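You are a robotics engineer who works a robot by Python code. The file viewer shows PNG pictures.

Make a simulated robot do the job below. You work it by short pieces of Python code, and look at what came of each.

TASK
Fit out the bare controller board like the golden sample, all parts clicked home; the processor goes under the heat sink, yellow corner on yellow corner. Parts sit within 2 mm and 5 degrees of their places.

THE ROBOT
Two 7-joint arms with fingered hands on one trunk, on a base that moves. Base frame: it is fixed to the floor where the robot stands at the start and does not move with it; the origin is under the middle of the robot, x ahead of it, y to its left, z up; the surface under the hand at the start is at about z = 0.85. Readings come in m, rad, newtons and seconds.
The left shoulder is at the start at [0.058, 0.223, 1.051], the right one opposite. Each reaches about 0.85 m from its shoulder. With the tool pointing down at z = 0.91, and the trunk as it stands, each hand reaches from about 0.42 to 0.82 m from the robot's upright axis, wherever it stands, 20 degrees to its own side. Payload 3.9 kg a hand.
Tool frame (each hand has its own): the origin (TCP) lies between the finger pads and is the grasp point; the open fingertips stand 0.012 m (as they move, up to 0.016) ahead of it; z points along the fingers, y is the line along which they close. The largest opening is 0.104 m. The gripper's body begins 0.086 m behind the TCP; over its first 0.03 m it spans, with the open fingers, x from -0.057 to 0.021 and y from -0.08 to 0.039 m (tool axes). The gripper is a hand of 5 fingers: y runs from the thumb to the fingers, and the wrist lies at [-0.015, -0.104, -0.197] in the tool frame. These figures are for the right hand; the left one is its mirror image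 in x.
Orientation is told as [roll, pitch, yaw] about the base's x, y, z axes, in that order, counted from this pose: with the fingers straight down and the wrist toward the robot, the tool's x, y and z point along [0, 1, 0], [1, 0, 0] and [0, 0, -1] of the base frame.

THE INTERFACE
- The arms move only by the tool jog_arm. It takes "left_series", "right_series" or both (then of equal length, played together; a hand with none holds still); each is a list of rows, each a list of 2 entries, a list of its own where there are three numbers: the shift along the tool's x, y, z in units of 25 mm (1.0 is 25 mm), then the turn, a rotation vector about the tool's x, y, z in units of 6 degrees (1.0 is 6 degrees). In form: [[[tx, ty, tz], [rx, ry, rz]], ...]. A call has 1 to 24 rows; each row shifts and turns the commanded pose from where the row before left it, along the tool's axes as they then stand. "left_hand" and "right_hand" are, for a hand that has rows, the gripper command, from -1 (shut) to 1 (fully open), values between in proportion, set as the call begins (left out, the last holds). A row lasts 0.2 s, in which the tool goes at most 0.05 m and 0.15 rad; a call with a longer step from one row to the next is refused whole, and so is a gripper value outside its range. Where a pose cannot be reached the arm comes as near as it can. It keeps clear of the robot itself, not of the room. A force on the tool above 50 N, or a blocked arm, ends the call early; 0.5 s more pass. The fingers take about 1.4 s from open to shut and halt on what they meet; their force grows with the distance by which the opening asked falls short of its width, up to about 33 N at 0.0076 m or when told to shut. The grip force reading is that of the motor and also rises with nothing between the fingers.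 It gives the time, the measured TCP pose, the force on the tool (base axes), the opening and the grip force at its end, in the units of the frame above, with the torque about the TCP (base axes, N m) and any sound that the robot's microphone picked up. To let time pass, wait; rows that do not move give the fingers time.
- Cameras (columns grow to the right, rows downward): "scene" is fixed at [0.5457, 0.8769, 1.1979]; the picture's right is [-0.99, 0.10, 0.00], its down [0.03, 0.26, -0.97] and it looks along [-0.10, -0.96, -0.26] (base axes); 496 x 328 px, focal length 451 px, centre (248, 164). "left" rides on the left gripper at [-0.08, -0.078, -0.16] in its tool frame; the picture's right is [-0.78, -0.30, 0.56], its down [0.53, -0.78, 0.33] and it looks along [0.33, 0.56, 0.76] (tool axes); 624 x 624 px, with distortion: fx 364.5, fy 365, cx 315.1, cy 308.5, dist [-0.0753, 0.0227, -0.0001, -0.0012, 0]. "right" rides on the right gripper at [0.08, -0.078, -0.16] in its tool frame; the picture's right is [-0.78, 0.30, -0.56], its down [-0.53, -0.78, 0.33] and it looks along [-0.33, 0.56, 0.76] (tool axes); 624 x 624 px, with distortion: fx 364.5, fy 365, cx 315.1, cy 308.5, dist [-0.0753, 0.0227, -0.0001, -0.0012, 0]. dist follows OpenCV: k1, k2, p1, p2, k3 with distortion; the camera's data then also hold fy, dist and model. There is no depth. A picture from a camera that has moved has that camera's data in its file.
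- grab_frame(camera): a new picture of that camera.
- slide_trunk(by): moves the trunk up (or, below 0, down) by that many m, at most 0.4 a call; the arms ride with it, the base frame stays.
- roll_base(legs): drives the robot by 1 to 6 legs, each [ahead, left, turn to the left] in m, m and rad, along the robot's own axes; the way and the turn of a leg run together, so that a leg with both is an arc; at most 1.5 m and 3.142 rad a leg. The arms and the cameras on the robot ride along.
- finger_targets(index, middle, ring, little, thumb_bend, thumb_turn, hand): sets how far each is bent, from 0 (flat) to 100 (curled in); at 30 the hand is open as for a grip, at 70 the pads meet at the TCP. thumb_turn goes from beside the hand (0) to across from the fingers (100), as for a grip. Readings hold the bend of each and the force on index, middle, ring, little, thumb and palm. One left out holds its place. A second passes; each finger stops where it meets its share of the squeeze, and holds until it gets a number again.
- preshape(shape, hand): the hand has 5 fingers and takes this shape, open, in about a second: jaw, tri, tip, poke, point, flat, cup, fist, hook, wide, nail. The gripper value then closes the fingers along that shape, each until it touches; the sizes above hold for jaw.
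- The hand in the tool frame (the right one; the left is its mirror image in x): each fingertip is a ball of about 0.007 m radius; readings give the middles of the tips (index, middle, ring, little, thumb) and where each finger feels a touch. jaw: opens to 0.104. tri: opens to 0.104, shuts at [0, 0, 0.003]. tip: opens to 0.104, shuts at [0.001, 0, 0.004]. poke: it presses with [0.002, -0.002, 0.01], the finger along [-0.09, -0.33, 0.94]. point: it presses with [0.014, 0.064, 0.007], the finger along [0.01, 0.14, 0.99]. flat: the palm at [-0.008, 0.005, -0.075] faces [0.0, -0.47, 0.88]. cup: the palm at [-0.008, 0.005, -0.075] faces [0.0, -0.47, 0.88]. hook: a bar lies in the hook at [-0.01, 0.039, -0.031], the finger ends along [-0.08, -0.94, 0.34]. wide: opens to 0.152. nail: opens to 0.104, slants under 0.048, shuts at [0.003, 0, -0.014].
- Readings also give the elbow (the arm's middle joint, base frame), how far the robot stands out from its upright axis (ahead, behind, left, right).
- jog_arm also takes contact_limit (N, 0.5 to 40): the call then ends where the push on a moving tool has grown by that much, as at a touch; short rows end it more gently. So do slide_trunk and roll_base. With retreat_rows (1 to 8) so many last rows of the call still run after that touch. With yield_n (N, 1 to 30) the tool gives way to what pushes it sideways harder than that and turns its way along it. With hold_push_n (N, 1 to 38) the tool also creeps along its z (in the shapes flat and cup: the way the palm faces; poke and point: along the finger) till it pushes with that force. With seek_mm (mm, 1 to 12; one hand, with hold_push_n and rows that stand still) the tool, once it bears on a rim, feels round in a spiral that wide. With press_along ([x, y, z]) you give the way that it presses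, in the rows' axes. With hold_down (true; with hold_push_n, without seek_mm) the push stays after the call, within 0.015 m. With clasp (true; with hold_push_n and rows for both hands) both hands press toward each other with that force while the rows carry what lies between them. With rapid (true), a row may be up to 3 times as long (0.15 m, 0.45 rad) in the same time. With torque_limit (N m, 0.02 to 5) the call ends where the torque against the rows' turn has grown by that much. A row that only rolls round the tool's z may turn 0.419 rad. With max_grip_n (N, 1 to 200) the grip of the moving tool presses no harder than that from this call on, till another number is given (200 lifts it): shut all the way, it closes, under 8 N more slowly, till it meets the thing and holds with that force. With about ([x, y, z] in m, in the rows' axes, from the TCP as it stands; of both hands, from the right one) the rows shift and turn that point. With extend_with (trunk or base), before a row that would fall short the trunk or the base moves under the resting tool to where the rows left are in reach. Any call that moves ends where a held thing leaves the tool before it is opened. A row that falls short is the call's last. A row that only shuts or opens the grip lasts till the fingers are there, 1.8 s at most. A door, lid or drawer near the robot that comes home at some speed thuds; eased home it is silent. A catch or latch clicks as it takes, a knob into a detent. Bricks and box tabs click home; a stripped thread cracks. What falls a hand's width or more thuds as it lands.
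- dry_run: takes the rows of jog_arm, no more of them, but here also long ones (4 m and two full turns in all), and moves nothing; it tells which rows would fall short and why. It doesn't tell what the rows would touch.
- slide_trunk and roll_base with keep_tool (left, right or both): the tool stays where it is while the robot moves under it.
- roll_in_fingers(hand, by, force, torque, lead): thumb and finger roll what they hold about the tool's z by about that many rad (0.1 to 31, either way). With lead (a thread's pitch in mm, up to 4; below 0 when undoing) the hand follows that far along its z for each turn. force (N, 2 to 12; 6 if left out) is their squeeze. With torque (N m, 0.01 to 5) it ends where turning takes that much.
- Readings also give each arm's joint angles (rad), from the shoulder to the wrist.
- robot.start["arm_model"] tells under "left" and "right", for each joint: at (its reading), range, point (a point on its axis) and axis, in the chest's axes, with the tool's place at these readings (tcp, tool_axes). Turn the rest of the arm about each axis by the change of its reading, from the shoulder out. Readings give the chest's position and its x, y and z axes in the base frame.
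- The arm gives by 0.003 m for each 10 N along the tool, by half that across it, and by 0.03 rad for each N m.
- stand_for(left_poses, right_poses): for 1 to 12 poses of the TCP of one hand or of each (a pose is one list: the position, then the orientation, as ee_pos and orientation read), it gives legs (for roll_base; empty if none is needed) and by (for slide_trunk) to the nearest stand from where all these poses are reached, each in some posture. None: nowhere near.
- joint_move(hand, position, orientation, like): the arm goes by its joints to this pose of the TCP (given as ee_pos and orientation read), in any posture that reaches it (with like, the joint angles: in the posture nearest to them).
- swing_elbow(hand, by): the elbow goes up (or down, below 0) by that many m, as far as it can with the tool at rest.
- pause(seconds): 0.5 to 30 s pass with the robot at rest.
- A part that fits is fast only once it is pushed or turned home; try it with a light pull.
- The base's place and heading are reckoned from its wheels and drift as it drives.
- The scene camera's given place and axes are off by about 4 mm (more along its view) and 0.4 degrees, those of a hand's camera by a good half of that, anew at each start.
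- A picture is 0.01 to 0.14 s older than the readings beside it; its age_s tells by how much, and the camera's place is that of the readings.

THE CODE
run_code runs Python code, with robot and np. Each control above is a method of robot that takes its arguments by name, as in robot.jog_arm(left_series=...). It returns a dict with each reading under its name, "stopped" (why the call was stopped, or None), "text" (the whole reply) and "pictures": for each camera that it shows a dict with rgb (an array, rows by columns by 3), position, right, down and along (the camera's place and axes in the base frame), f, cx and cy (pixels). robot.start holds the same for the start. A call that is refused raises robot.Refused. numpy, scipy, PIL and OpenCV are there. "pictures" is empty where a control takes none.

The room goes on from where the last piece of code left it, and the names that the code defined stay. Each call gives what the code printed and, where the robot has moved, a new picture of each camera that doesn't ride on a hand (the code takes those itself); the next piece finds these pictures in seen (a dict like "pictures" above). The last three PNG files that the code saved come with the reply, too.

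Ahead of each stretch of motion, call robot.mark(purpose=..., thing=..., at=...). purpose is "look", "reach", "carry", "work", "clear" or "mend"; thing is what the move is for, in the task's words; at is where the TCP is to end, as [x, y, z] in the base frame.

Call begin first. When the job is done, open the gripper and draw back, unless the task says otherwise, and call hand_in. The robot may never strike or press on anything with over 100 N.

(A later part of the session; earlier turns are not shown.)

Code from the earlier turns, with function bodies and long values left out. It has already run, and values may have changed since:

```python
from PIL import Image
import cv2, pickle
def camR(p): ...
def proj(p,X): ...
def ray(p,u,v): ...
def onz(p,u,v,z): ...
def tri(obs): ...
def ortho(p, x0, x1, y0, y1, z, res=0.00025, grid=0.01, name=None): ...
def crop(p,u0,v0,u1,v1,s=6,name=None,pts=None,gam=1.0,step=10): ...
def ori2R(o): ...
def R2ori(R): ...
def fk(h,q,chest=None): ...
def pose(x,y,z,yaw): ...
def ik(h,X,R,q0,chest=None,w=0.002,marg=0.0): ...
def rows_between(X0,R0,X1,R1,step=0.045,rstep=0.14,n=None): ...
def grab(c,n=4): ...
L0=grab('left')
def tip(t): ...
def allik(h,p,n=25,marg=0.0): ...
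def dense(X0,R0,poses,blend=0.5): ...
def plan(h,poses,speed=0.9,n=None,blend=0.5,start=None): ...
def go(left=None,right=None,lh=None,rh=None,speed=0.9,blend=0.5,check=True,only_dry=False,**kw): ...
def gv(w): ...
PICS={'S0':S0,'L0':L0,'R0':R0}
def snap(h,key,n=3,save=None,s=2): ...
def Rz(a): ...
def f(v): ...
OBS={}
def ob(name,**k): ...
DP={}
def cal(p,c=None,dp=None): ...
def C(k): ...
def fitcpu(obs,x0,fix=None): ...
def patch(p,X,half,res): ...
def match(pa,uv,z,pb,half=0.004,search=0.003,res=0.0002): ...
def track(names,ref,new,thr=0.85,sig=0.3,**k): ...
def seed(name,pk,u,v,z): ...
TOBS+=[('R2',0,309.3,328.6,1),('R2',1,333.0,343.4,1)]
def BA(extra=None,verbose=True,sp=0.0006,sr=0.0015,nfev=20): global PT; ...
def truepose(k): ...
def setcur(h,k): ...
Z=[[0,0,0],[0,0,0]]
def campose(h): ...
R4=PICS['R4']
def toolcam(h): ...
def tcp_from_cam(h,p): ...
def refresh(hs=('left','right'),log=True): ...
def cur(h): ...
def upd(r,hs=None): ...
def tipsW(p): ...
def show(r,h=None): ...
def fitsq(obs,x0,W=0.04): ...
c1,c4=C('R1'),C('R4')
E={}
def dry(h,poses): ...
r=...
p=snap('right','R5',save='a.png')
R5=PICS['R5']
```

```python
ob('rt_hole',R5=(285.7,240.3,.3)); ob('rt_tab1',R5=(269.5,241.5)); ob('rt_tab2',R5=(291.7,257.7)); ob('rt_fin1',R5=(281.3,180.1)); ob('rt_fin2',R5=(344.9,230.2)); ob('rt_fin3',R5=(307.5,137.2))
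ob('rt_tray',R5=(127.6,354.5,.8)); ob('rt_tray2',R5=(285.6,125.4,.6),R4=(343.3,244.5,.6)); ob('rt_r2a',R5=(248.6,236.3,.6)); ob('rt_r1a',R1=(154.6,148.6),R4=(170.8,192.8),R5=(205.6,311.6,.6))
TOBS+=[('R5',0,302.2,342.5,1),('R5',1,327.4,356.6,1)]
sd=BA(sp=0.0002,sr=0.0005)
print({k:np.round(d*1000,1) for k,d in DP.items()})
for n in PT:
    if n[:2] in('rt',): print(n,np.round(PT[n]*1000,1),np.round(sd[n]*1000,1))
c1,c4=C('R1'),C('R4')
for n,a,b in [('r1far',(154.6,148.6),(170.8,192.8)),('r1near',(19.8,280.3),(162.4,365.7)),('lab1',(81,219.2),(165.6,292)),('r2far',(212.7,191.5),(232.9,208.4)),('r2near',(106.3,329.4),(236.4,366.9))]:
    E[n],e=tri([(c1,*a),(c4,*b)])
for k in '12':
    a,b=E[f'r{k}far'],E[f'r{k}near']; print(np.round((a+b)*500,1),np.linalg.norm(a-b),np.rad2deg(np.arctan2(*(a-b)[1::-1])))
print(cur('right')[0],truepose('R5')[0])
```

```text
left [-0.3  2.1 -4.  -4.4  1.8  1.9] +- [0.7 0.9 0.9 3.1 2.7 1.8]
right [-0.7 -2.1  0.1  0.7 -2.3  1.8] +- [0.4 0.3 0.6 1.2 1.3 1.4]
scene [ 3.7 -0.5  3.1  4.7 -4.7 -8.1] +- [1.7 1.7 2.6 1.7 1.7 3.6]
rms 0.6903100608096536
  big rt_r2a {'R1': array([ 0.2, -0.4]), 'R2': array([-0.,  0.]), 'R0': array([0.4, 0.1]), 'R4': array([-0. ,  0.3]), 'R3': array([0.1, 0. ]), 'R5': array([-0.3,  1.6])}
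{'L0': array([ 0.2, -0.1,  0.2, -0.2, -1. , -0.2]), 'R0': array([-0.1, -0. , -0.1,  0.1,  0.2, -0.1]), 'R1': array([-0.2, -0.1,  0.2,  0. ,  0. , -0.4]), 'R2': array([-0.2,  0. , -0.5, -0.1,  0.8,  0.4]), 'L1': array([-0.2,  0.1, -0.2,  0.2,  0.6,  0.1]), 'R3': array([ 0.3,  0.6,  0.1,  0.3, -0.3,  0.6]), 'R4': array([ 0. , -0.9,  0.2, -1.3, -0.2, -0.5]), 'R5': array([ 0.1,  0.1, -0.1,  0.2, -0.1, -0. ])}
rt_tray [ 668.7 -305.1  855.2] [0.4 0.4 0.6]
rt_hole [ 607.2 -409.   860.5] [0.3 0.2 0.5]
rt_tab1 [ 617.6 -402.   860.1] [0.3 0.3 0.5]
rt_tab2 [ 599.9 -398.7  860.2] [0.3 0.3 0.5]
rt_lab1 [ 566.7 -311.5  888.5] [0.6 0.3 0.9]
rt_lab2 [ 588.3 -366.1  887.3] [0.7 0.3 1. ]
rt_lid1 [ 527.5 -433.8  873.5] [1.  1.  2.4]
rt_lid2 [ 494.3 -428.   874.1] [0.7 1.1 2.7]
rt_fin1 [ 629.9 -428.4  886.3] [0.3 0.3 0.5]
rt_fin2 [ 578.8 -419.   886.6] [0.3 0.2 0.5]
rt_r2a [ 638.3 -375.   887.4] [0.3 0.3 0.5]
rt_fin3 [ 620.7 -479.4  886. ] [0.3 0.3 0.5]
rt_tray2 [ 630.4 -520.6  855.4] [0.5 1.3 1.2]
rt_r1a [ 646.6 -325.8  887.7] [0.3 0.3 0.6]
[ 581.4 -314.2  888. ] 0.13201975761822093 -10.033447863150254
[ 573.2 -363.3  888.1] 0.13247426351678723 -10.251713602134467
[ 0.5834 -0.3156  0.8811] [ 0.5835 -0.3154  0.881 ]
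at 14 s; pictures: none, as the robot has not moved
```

```python
rows=plan('right',[pose(0.5814,-0.3142,0.8825,-100)],n=1)
r=upd(robot.jog_arm(right_series=rows+[Z,Z,Z,Z],right_hand=-1,max_grip_n=25)); show(r,'right'); print(r['right_fingertips'])
p=snap('right','R6')
if abs(r['right_gripper_width']-0.005)<0.004:
    robot.mark(purpose='carry',thing='memory module',at=[0.355,0.02,0.905])
    r=go(right=[pose(0.5814,-0.3142,0.915,-100)],speed=0.3); print(r['right_fingertips'])
    p=snap('right','R7')
a=crop(C('R6'),170,290,385,460,4,step=10);b=crop(p,170,290,385,460,4,step=10); Image.fromarray(np.vstack([a,b])).save('a.png')
```

```text
stopped: None t 15.9
right pos [ 580.9 -313.9  881.8] ori [  -0.04    0.02 -100.02] F [-0.5, -1.0, -1.1] M [-0.02, -0.01, 0.0] w 0.0008 gf 25.1 ff [11.6, 13.3, 0.0, 0.0, 23.8, 0.0]
   right_mean force : [-0.08, -0.13, 0.28]
   right_touch : [[0.0065, 0.0029, 0.0034], [-0.0084, 0.0029, 0.0038], None, None, [0.0002, -0.003, 0.0029]]
[[0.0059, 0.0065, 0.004], [-0.0085, 0.007, 0.0039], [-0.0249, -0.0066, -0.0592], [-0.0357, -0.0081, -0.0654], [0.0, -0.007, 0.0016]]
at 16 s; pictures: scene, a.png
```

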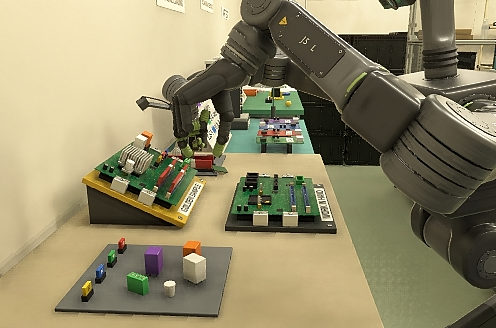

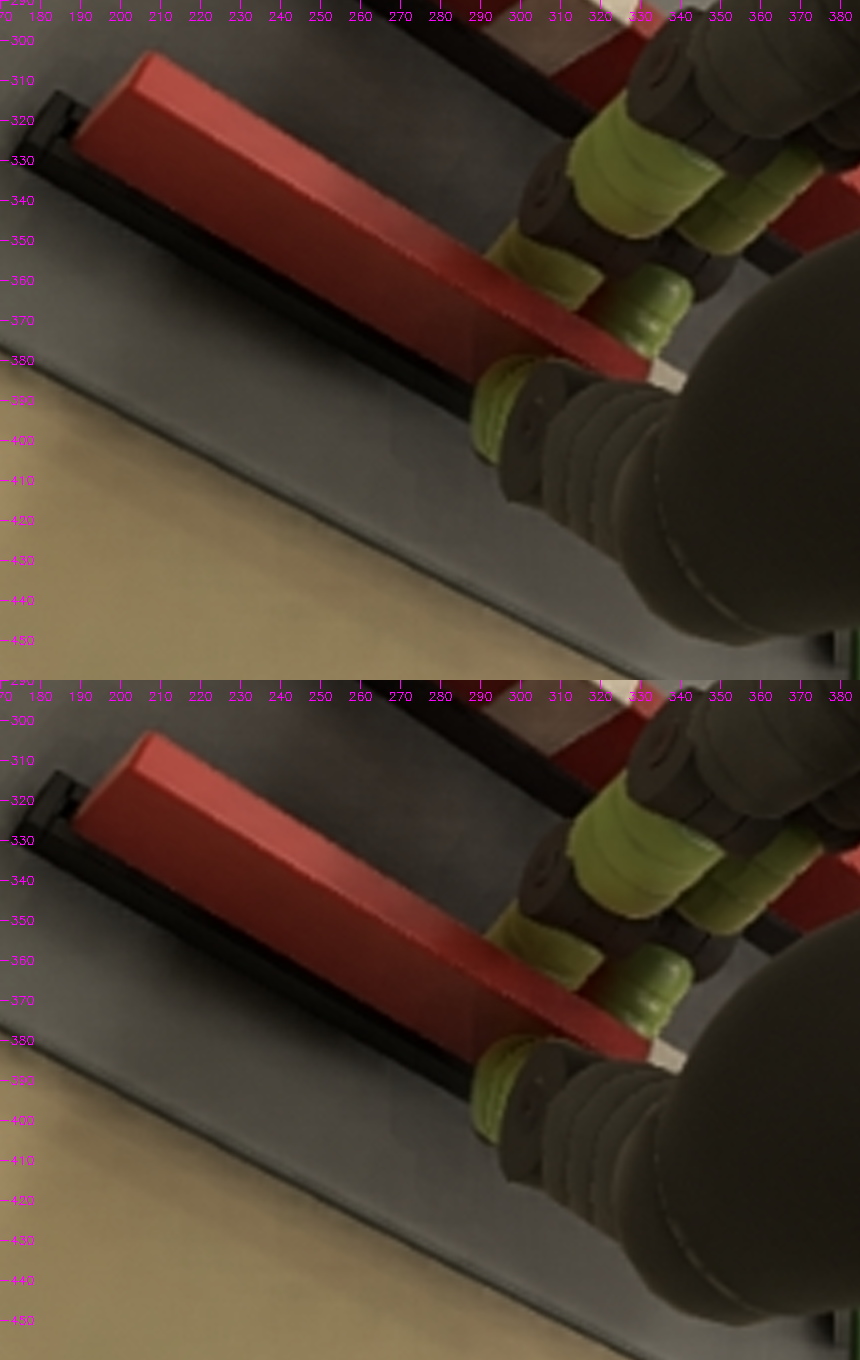

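```python
robot.mark(purpose='carry',thing='memory module',at=[0.355,0.02,0.905])
r=go(right=[pose(0.5812,-0.3140,0.925,-100)],speed=0.3); print(r['right_fingertips'])
p=snap('right','R7')
a=crop(C('R6'),160,280,385,420,5,step=10,gam=.7);b=crop(p,160,280,385,420,5,step=10,gam=.7); Image.fromarray(np.vstack([a,b])).save('a.png')
```

```text
stopped: None t 17.3
right pos [ 580.6 -315.1  925. ] ori [  -0.05    0.07 -100.03] F [-0.9, -0.4, 0.2] M [0.03, -0.01, 0.03] w 0.0007 gf 24.8 ff [17.3, 12.3, 0.0, 0.0, 24.4, 0.0]
   right_touch : [[0.0007, 0.004, 0.003], [-0.0074, 0.0032, 0.0029], None, None, [-0.0003, -0.0027, 0.0033]]
[[0.002, 0.0068, 0.0038], [-0.0089, 0.006, 0.0024], [-0.0253, -0.0046, -0.0663], [-0.0363, -0.006, -0.0707], [-0.0001, -0.0077, 0.0029]]
at 17 s; pictures: scene, a.png
```

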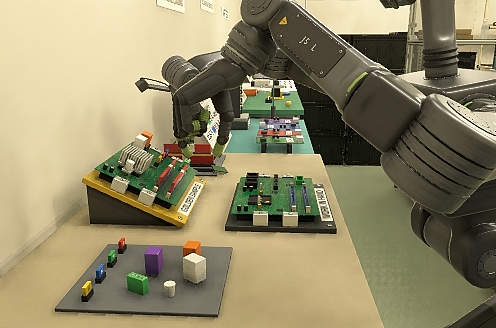

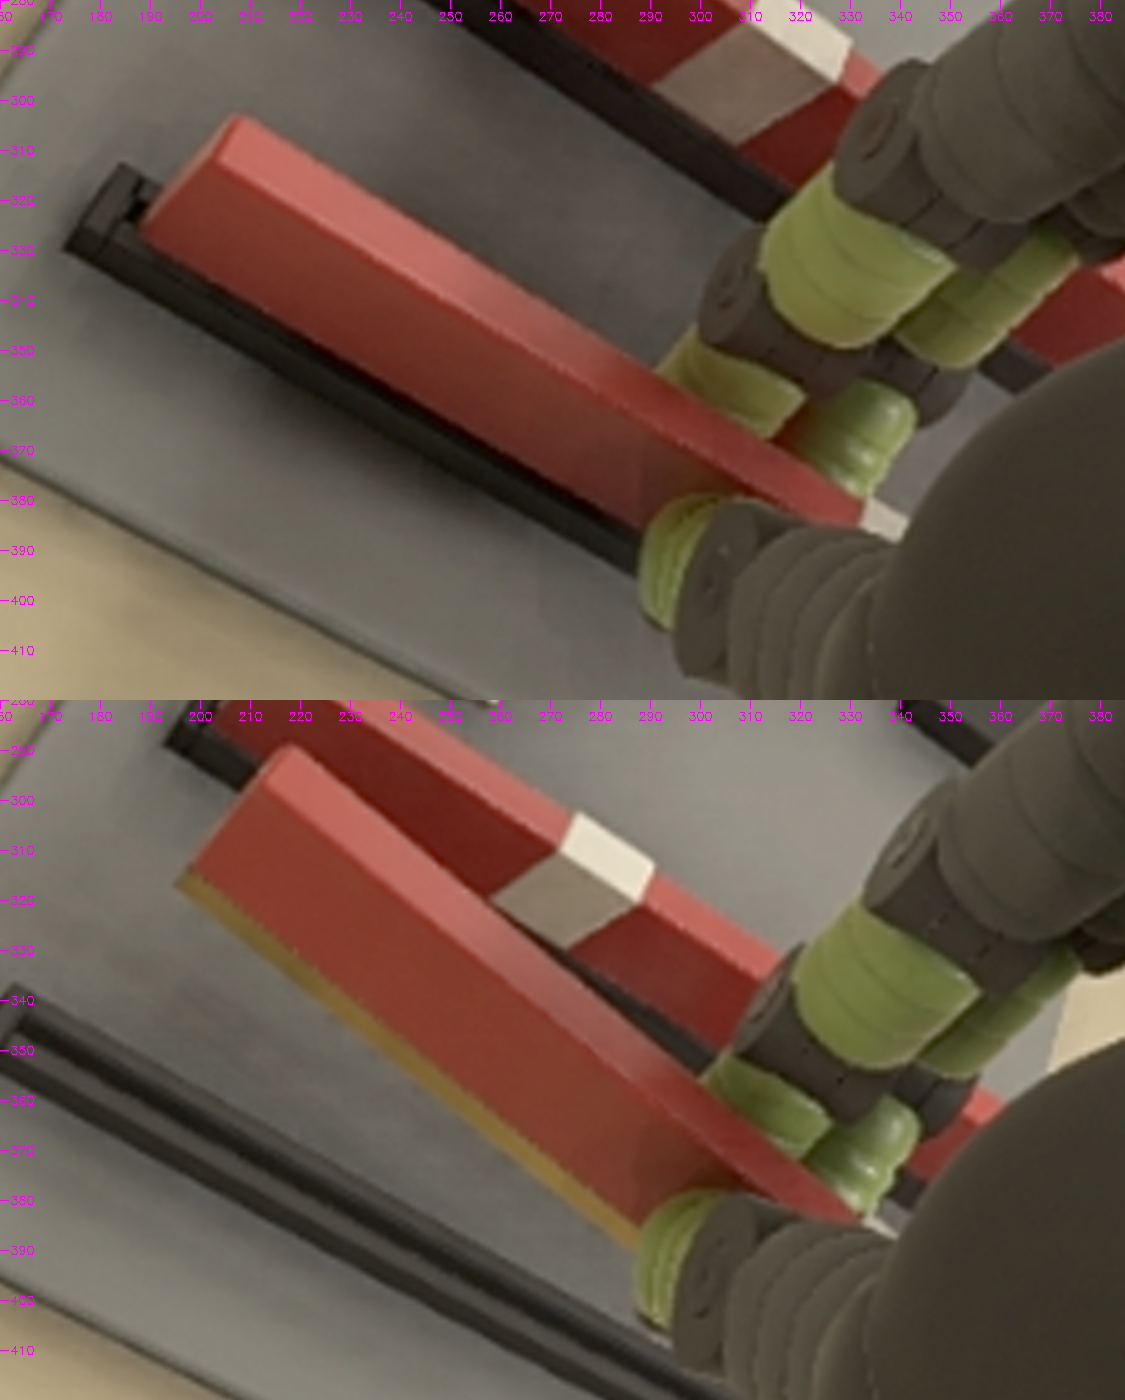

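```python
r=go(right=[pose(0.575,-0.305,0.965,-95),pose(0.42,-0.10,0.975,-30),pose(0.358,0.017,0.96,-4),pose(0.358,0.017,0.945,-4)],speed=0.8,blend=0.6); print(r['right_fingertips'])
p=snap('right','R8',save='a.png'); S3=snap('scene','S3',6); crop(S3,220,120,340,235,10,'b.png');
```

```text
stopped: None t 21.0
right pos [356.   18.4 943.2] ori [-0.18  0.24 -3.88] F [0.1, -0.6, -0.6] M [0.0, -0.01, 0.01] w 0.0001 gf 24.6 ff [10.3, 13.2, 0.0, 0.1, 23.6, 0.0]
   right_touch : [[0.0107, 0.0009, 0.003], [-0.0113, 0.0041, 0.0038], None, None, [-0.0005, -0.0039, 0.0038]]
[[0.0103, 0.0053, 0.0032], [-0.0099, 0.0074, 0.0037], [-0.0253, -0.0046, -0.0663], [-0.0363, -0.006, -0.0707], [-0.0006, -0.0079, 0.003]]
at 21 s; pictures: scene, a.png, b.png
```

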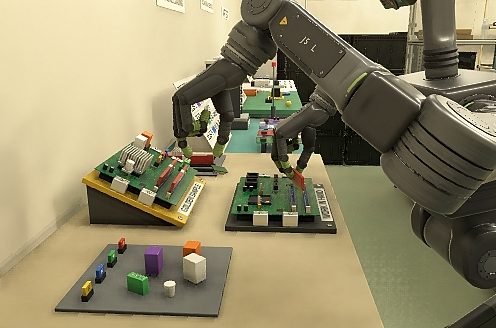

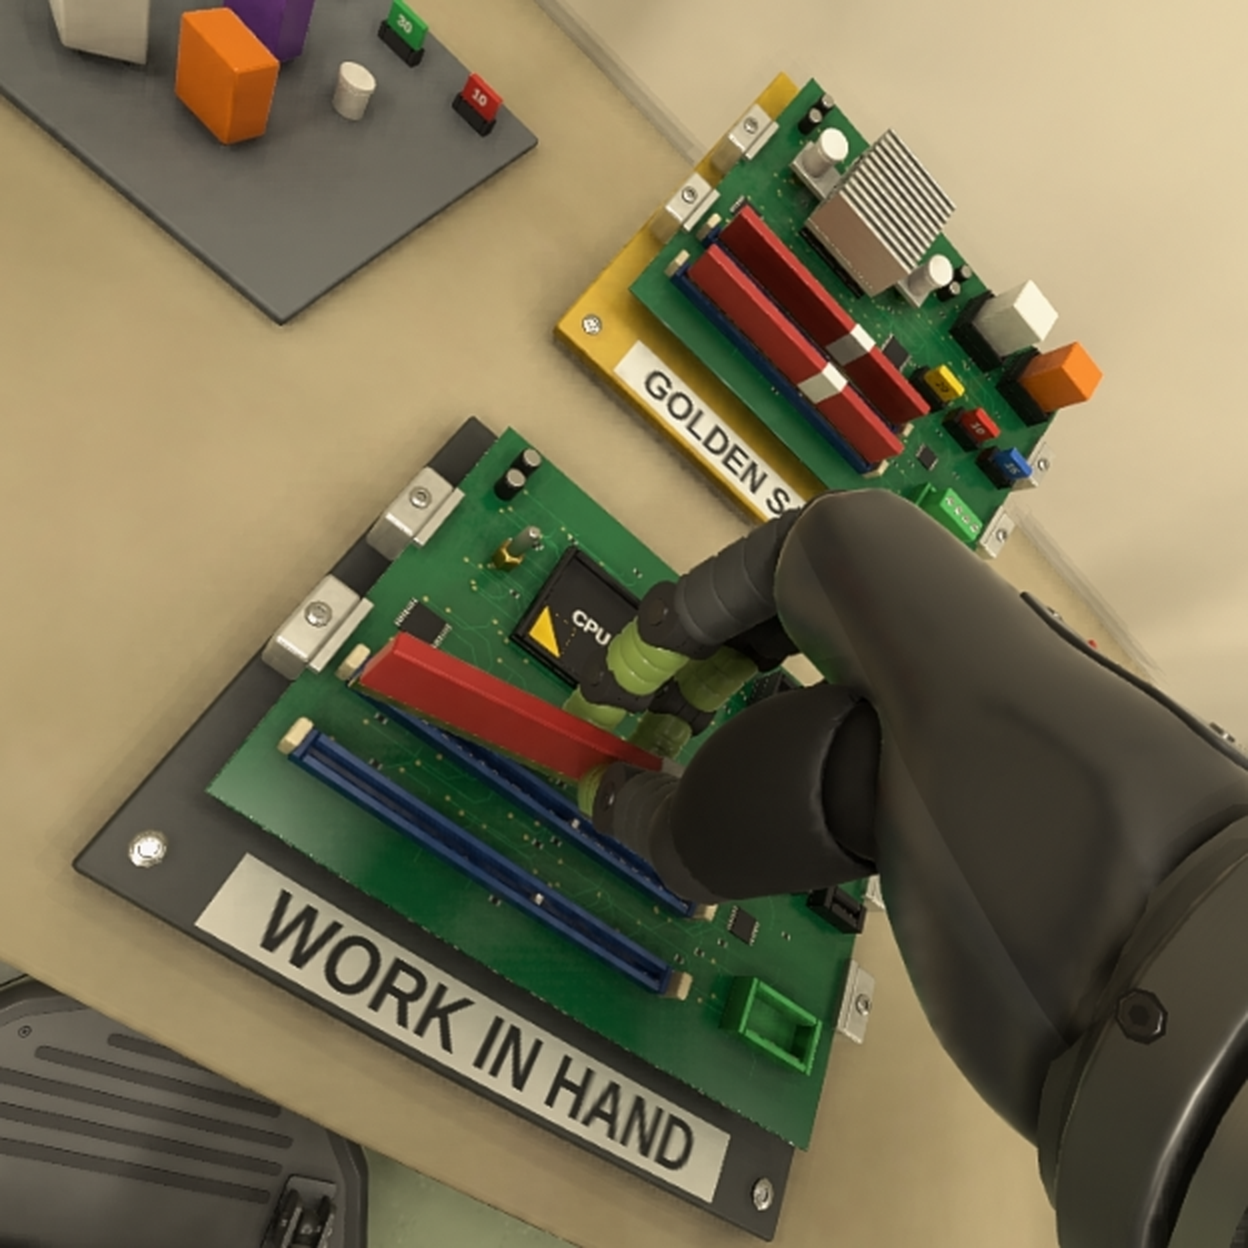

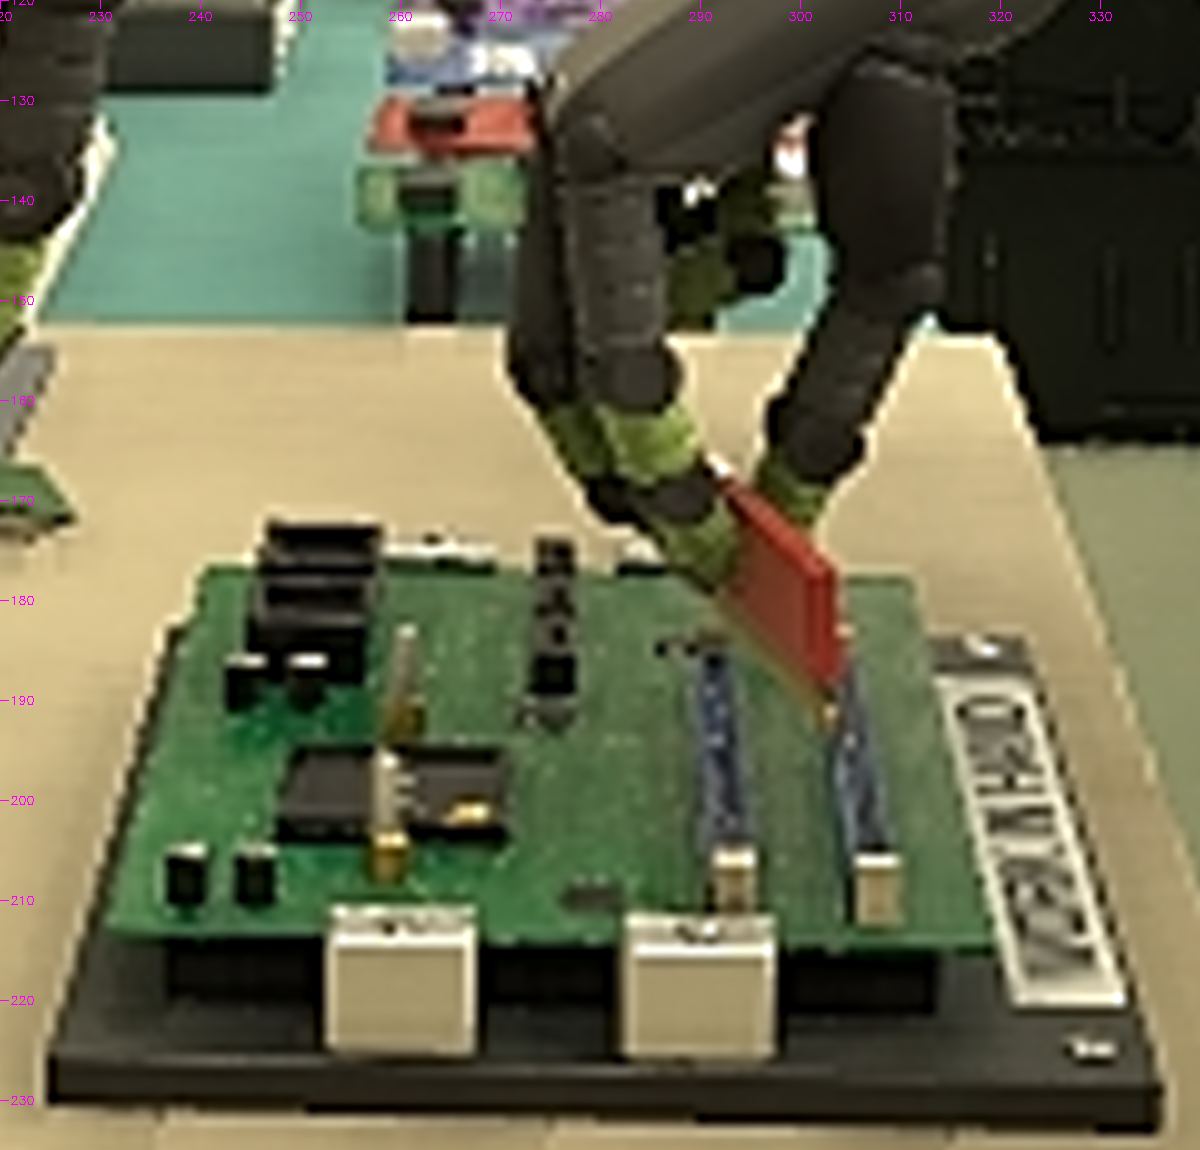

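```python
for i in range(2):
    r=upd(robot.pause(seconds=0.5)); show(r,'right'); print(r['right_fingertips'],r['right_bend'])
p=snap('right','R9')
a=crop(C('R8'),160,300,385,420,5,step=10,gam=.7);b=crop(p,160,300,385,420,5,step=10,gam=.7); Image.fromarray(np.vstack([a,b])).save('a.png')
```

```text
stopped: None t 21.5
right pos [355.9  18.9 943.5] ori [-0.15  0.23 -3.91] F [-0.3, 0.9, 1.0] M [-0.03, -0.01, 0.05] w 0.0001 gf 25.4 ff [10.4, 13.3, 0.0, 0.0, 23.6, 0.1]
   right_mean force : [-0.06, 0.0, -0.16]
   right_touch : [[0.0093, 0.0016, 0.0043], [-0.01, 0.0036, 0.0043], None, None, [-0.0004, -0.0031, 0.0036]]
[[0.0098, 0.007, 0.0041], [-0.0099, 0.0074, 0.0037], [-0.0253, -0.0046, -0.0663], [-0.0363, -0.006, -0.0707], [-0.0007, -0.0083, 0.0021]] [70.0, 70.0, 100.0, 100.0, 69.0, 100.0]
stopped: None t 22.0
right pos [356.1  18.9 943.5] ori [-0.14  0.21 -3.91] F [-0.5, 0.5, 0.2] M [0.02, -0.01, -0.02] w 0.0 gf 25.6 ff [10.5, 13.0, 0.0, 0.0, 23.4, 0.1]
   right_mean force : [0.13, -0.25, -0.38]
   right_touch : [[0.0095, 0.0014, 0.0037], [-0.0112, 0.0041, 0.0048], None, None, [-0.0004, -0.0029, 0.0036]]
[[0.0091, 0.006, 0.004], [-0.0099, 0.0074, 0.0037], [-0.0253, -0.0046, -0.0663], [-0.0363, -0.006, -0.0707], [-0.0001, -0.0077, 0.0025]] [70.0, 70.0, 100.0, 100.0, 70.0, 100.0]
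at 22 s; pictures: scene, a.png
```

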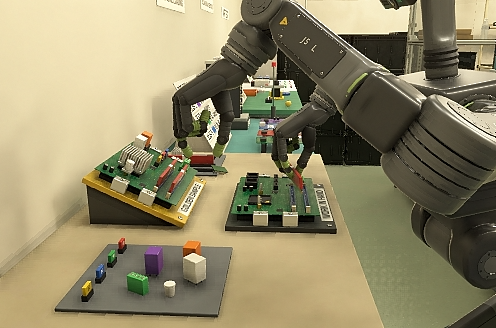

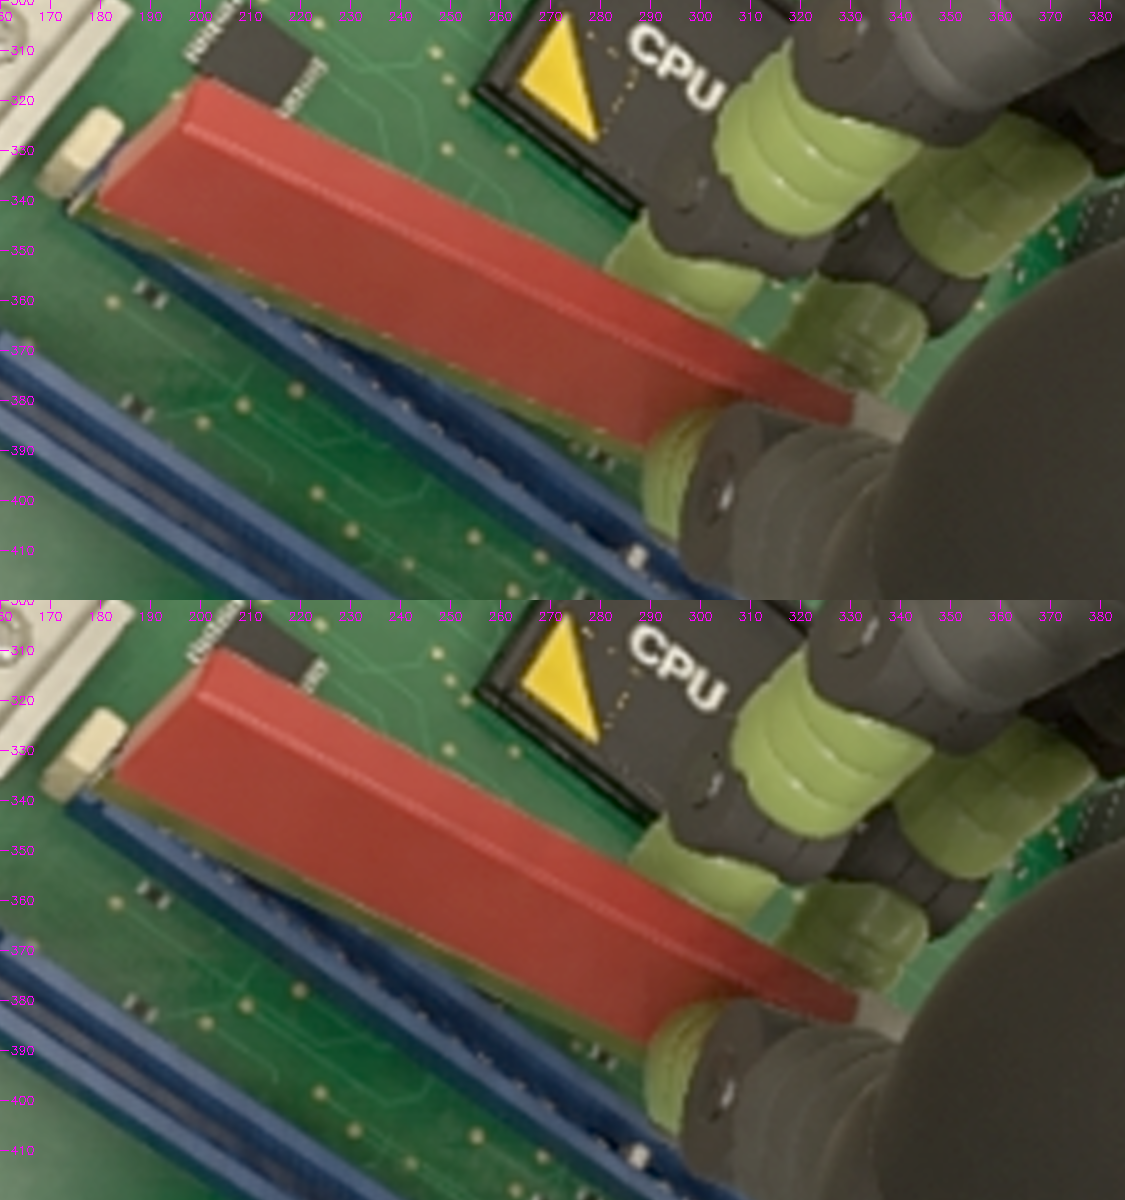

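```python
def redtop(p):
    a=p['rgb'][270:360,160:260].astype(float); m=(a[...,0]>1.8*a[...,1])&(a[...,0]>70)
    ys,xs=np.nonzero(m); y0=ys.min(); return 160+xs[ys<=y0+1].mean().round(1),270+y0, 160+xs.min()
for k in ['R5','R6','R7','R8','R9']: print(k,redtop(PICS[k]))
for i in range(4):
    r=upd(robot.pause(seconds=0.5)); p=grab('right',1)
    print(r['t'],redtop(p),r['right_fingertips'][0],r['right_fingertips'][1],r['right_finger forces'])
```

```text
R5 (np.float64(208.9), np.int64(308), np.int64(192))
R6 (np.float64(208.5), np.int64(304), np.int64(190))
R7 (np.float64(219.0), np.int64(270), np.int64(199))
R8 (np.float64(201.0), np.int64(315), np.int64(180))
R9 (np.float64(204.2), np.int64(310), np.int64(184))
22.5 (np.float64(204.2), np.int64(310), np.int64(183)) [0.0091, 0.006, 0.004] [-0.0099, 0.0074, 0.0037] [10.5, 13.0, 0.0, 0.0, 23.4, 0.1]
23.1 (np.float64(218.0), np.int64(291), np.int64(198)) [0.0009, 0.0081, 0.0035] [-0.0101, 0.006, 0.0029] [14.7, 11.2, 0.0, 0.0, 23.0, 0.0]
23.6 (np.float64(207.8), np.int64(297), np.int64(187)) [0.0059, 0.0068, 0.0043] [-0.0059, 0.0062, 0.0024] [12.9, 14.0, 0.1, 0.0, 25.2, 0.0]
24.1 (np.float64(207.9), np.int64(296), np.int64(187)) [0.0059, 0.0068, 0.0043] [-0.0059, 0.0062, 0.0024] [13.0, 13.8, 0.0, 0.0, 25.1, 0.0]
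at 24 s; pictures: scene
```

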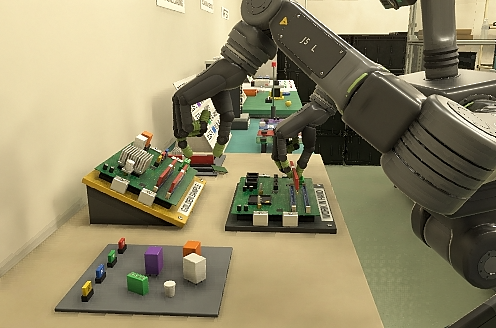

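```python
r=upd(robot.jog_arm(right_series=[Z,Z,Z],right_hand=-1,max_grip_n=10)); show(r,'right'); p=grab('right',1)
print(r['t'],redtop(p),r['right_fingertips'])
for i in range(3):
    r=upd(robot.pause(seconds=0.6)); p=grab('right',1)
    print(r['t'],redtop(p),r['right_fingertips'][0],r['right_fingertips'][1],r['right_finger forces'],r['right_gripper_width'])
p=snap('right','R10'); crop(p,130,290,385,510,5.5,'a.png',step=10,gam=.7);
```

```text
stopped: None t 25.6
right pos [356.   18.9 943.5] ori [-0.14  0.21 -3.92] F [-0.2, 0.1, -0.4] M [0.0, -0.02, -0.07] w 0.0002 gf 10.3 ff [4.0, 5.6, 0.1, 0.0, 9.6, 0.0]
   right_mean force : [-0.02, -0.05, -0.35]
   right_touch : [[0.0091, 0.0013, 0.0043], [-0.0092, 0.0031, 0.0045], None, None, [-0.0007, -0.0044, 0.0032]]
25.6 (np.float64(200.3), np.int64(314), np.int64(181)) [[0.0108, 0.0054, 0.0039], [-0.0089, 0.0077, 0.004], [-0.0253, -0.0046, -0.0663], [-0.0363, -0.006, -0.0707], [-0.001, -0.0089, 0.003]]
26.2 (np.float64(200.8), np.int64(312), np.int64(181)) [0.0108, 0.0054, 0.0039] [-0.0089, 0.0077, 0.004] [4.2, 5.4, 0.0, 0.0, 9.4, 0.1] 0.0002
26.8 (np.float64(203.5), np.int64(308), np.int64(182)) [0.0089, 0.0079, 0.0039] [-0.0089, 0.0077, 0.004] [4.6, 4.9, 0.0, 0.0, 9.5, 0.1] 0.0008
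27.4 (np.float64(204.8), np.int64(306), np.int64(184)) [0.0089, 0.0079, 0.0039] [-0.0089, 0.0077, 0.004] [4.8, 4.8, 0.0, 0.1, 9.7, 0.0] 0.0012
at 27 s; pictures: scene, a.png
```

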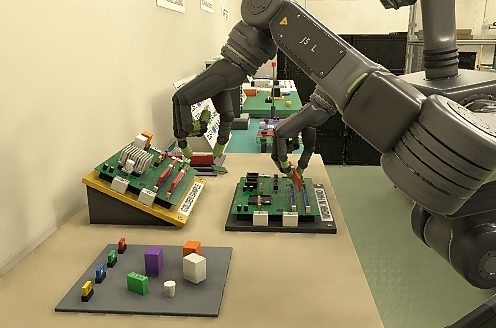

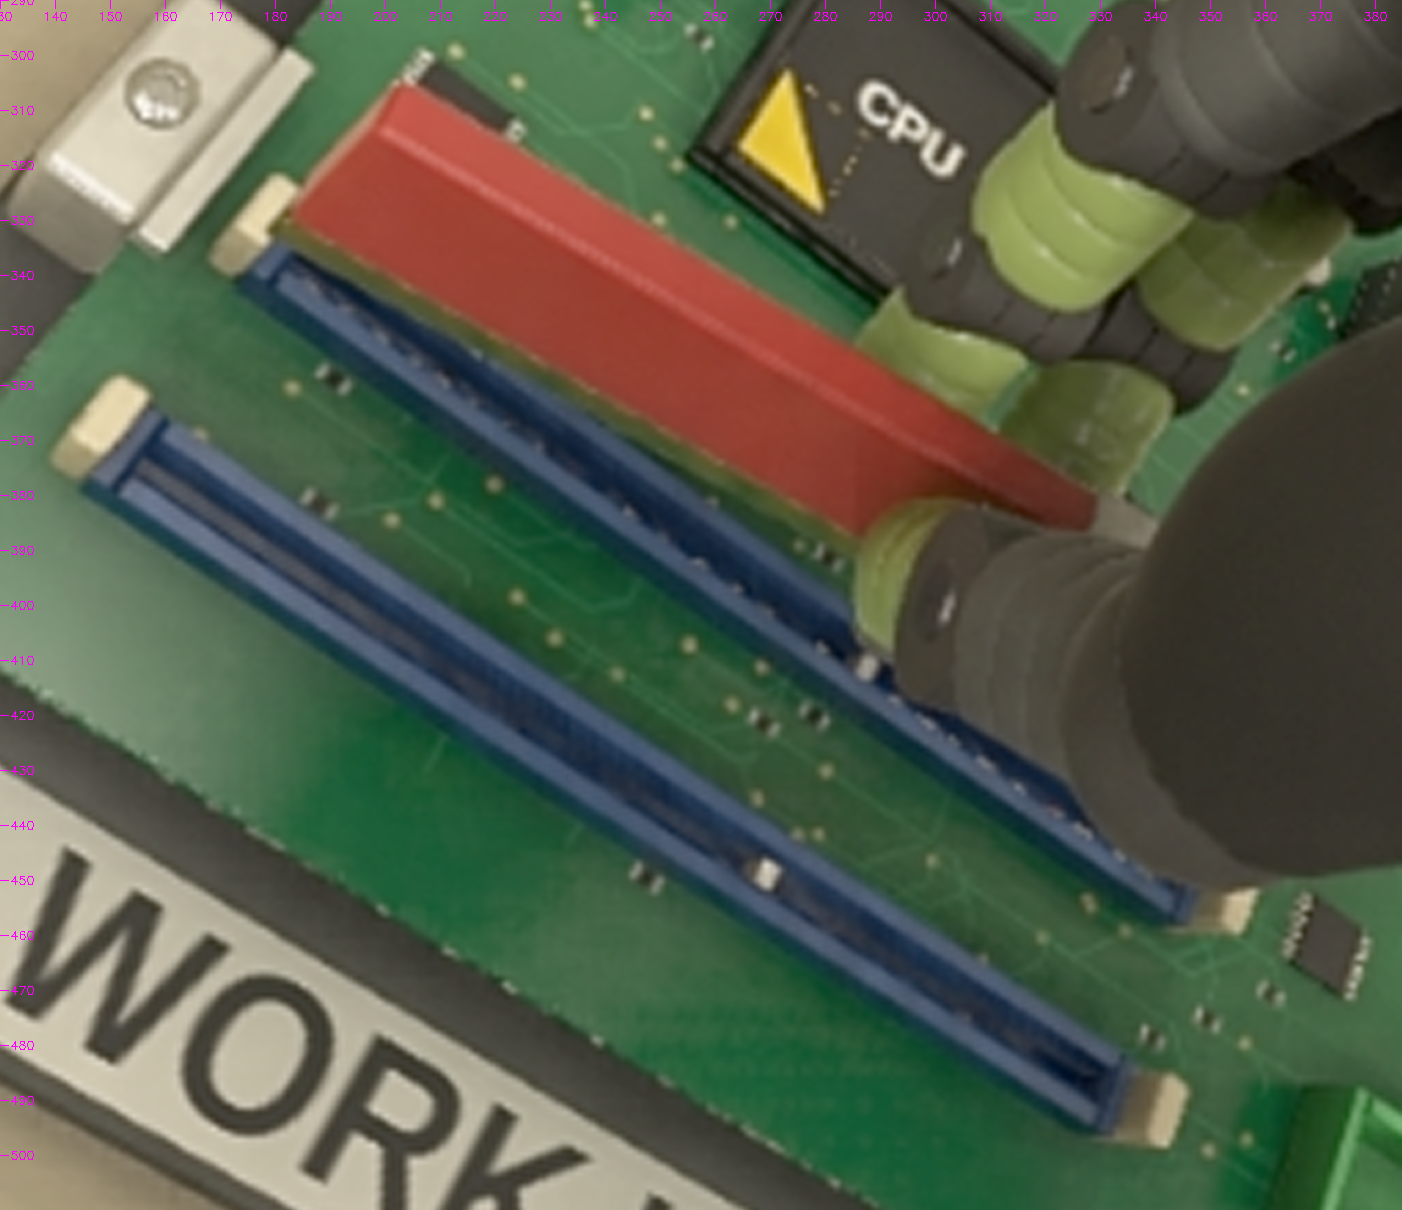

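```python
def autoseed(pk,z,mask_fn,n=60,prefix='b'):
    p=C(pk); g=cv2.cvtColor(p['rgb'],cv2.COLOR_RGB2GRAY).astype(np.float32)
    rgb=p['rgb'].astype(np.float32)
    R_=rgb[...,0]; dog=cv2.GaussianBlur(R_,(0,0),0.9)-cv2.GaussianBlur(R_,(0,0),2.5)
    mx=cv2.dilate(dog,np.ones((7,7))); ys,xs=np.nonzero((dog==mx)&(dog>6))
    out=[]
    for y,x in zip(ys,xs):
        if not(8<x<616 and 8<y<616): continue
        ring=np.array([rgb[y+int(round(4*np.sin(a))),x+int(round(4*np.cos(a)))] for a in np.arange(8)*np.pi/4])
        if not np.all((ring[:,1]>ring[:,0]*1.08)&(ring[:,1]>ring[:,2]*1.1)): continue
        dx=0.5*(dog[y,x-1]-dog[y,x+1])/(dog[y,x-1]-2*dog[y,x]+dog[y,x+1]); dy=0.5*(dog[y-1,x]-dog[y+1,x])/(dog[y-1,x]-2*dog[y,x]+dog[y+1,x])
        X=onz(p,x+dx,y+dy,z)
        if mask_fn(X): out.append((x+dx,y+dy,X))
    return out
inb=lambda X:0.28<X[0]<0.5 and -0.2<X[1]<0.11
A={k:autoseed(k,0.8815,inb) for k in ['R10','L0','R0']}
print({k:len(v) for k,v in A.items()})
XA=np.array([a[2] for a in A['R10']])
for k in ['L0','R0']:
    for u_,v_,X in A[k]:
        d=np.linalg.norm(XA-X,axis=1); i=d.argmin()
        if d[i]<0.003: print(k,np.round(X[:2]*1000,1),np.round((X-XA[i])[:2]*1000,1))
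ortho(C('R10'),0.26,0.52,-0.2,0.12,0.8815,0.00025,0.01,'a.png');
```

```text
{'R10': 59, 'L0': 33, 'R0': 3}
L0 [462.7  -1.5] [ 1.  -2.4]
L0 [463.1   1.6] [1.5 0.7]
L0 [459.2  29.3] [ 0.8 -2.7]
L0 [460.1  32.6] [1.7 0.5]
L0 [461.6  36.5] [1.6 0.4]
L0 [447.9  42. ] [1.8 0.3]
L0 [456.   58.5] [1.7 0.4]
L0 [452.9  61.4] [1.6 0.3]
L0 [424.2  43. ] [1.7 0.3]
L0 [424.7  46.2] [1.6 0.5]
L0 [427.3  59.8] [2.  0.2]
L0 [426.7  65.3] [1.9 0.2]
L0 [418.8  58.9] [2.1 0.6]
L0 [410.7  47.2] [1.9 0.4]
L0 [403.3  31.3] [2.3 0.4]
L0 [407.9  43.9] [1.9 0.4]
L0 [405.8  63.6] [2.  0.3]
L0 [405.3  71.9] [1.9 0.2]
L0 [354.5  52.4] [2.3 0.4]
L0 [359.2  72.1] [2.3 0.2]
L0 [350.6  56.2] [2.4 0.4]
at 27 s; pictures: a.png
```

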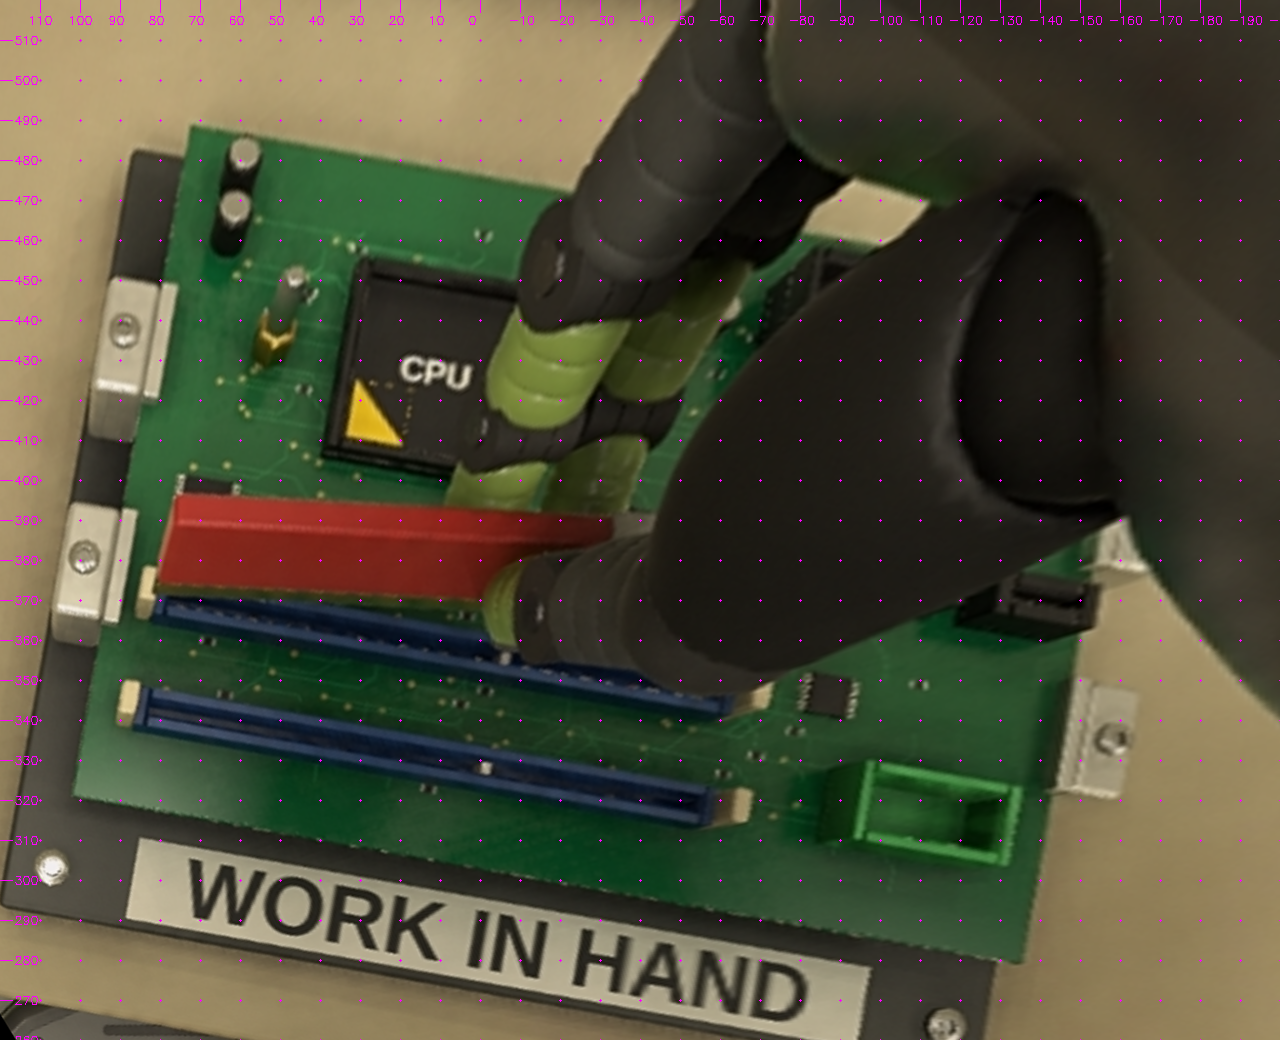

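```python
PADS={}
def addpads(pk,z=None,tol=0.0008,new=True,search=0.004):
    z=z or ZB; a=autoseed(pk,z,inb)
    names=list(PADS); sh=np.zeros(3)
    if names and a:
        XP=np.array([PT.get(n,PADS[n]) for n in names]); XP=XP*[1,1,0]+[0,0,z]
        ds=np.array([X-P_ for _,_,X in a for P_ in XP]); ds=ds[np.linalg.norm(ds,axis=1)<search]
        if len(ds):
            cnt=[(np.linalg.norm(ds-d,axis=1)<0.0006).sum() for d in ds]; d0=ds[np.argmax(cnt)]; sh=ds[np.linalg.norm(ds-d0,axis=1)<0.0008].mean(0)
    m=0
    for u_,v_,X in a:
        if names:
            d=np.linalg.norm(XP-(X-sh),axis=1); i=d.argmin()
            if d[i]<tol: ob(names[i],**{pk:(u_,v_,0.3)}); m+=1; continue
            if d[i]<0.004: continue
        if new: n=f'pad{len(PADS)}'; PADS[n]=X-sh; ob(n,**{pk:(u_,v_,0.3)})
    return m,len(a),np.round(sh*1000,1)
ZB=0.8815
print(addpads('R10'),addpads('L0'),addpads('R0'))
R10=PICS['R10']
for n,hw in [('w_c1',.004),('w_c2',.004),('w_s1',.005),('w_cs1',.004),('g_s1',.005),('g_cs1',.004),('g_cs2',.004),('lt_nr',.006),('lt_fr',.006)]:
    print(n,track([n],'L0','R10',thr=0.6,half=hw,search=0.004,sig=0.6),OBS[n].get('R10'),np.round(proj(C('R10'),PT[n]),1))
a=crop(R10,130,310,200,390,10,step=5,gam=.7); b=crop(R10,300,430,370,510,10,step=5,gam=.7); Image.fromarray(np.hstack([a,b])).save('a.png')
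crop(L0,535,460,624,545,12,'b.png',step=5,gam=.7);
```

```text
(0, 59, array([0., 0., 0.])) (19, 33, array([1.9, 0.4, 0. ])) (0, 3, array([0., 0., 0.]))
w_c1 1 (np.float64(265.8035629593551), np.float64(228.64707537681704), 0.6) [266.2 227. ]
w_c2 1 (np.float64(257.6166579328378), np.float64(239.23624649569814), 0.6) [258.2 237.3]
w_s1 1 (np.float64(74.29071779306062), np.float64(424.6272458709722), 0.6) [ 77.2 420.2]
w_cs1 0 None [211.2 246.8]
g_s1 1 (np.float64(295.161869005504), np.float64(162.33422452218028), 0.6) [296.3 160.9]
g_cs1 1 (np.float64(374.34896364488696), np.float64(62.91381796565227), 0.6) [374.7  61.6]
g_cs2 0 None [344.4  96.3]
lt_nr 1 (np.float64(139.89425545225157), np.float64(162.6798293218694), 0.6) [142.3 159.6]
lt_fr 1 (np.float64(268.58289566041395), np.float64(71.2133350315467), 0.6) [269.6  69.7]
at 27 s; pictures: a.png, b.png
```

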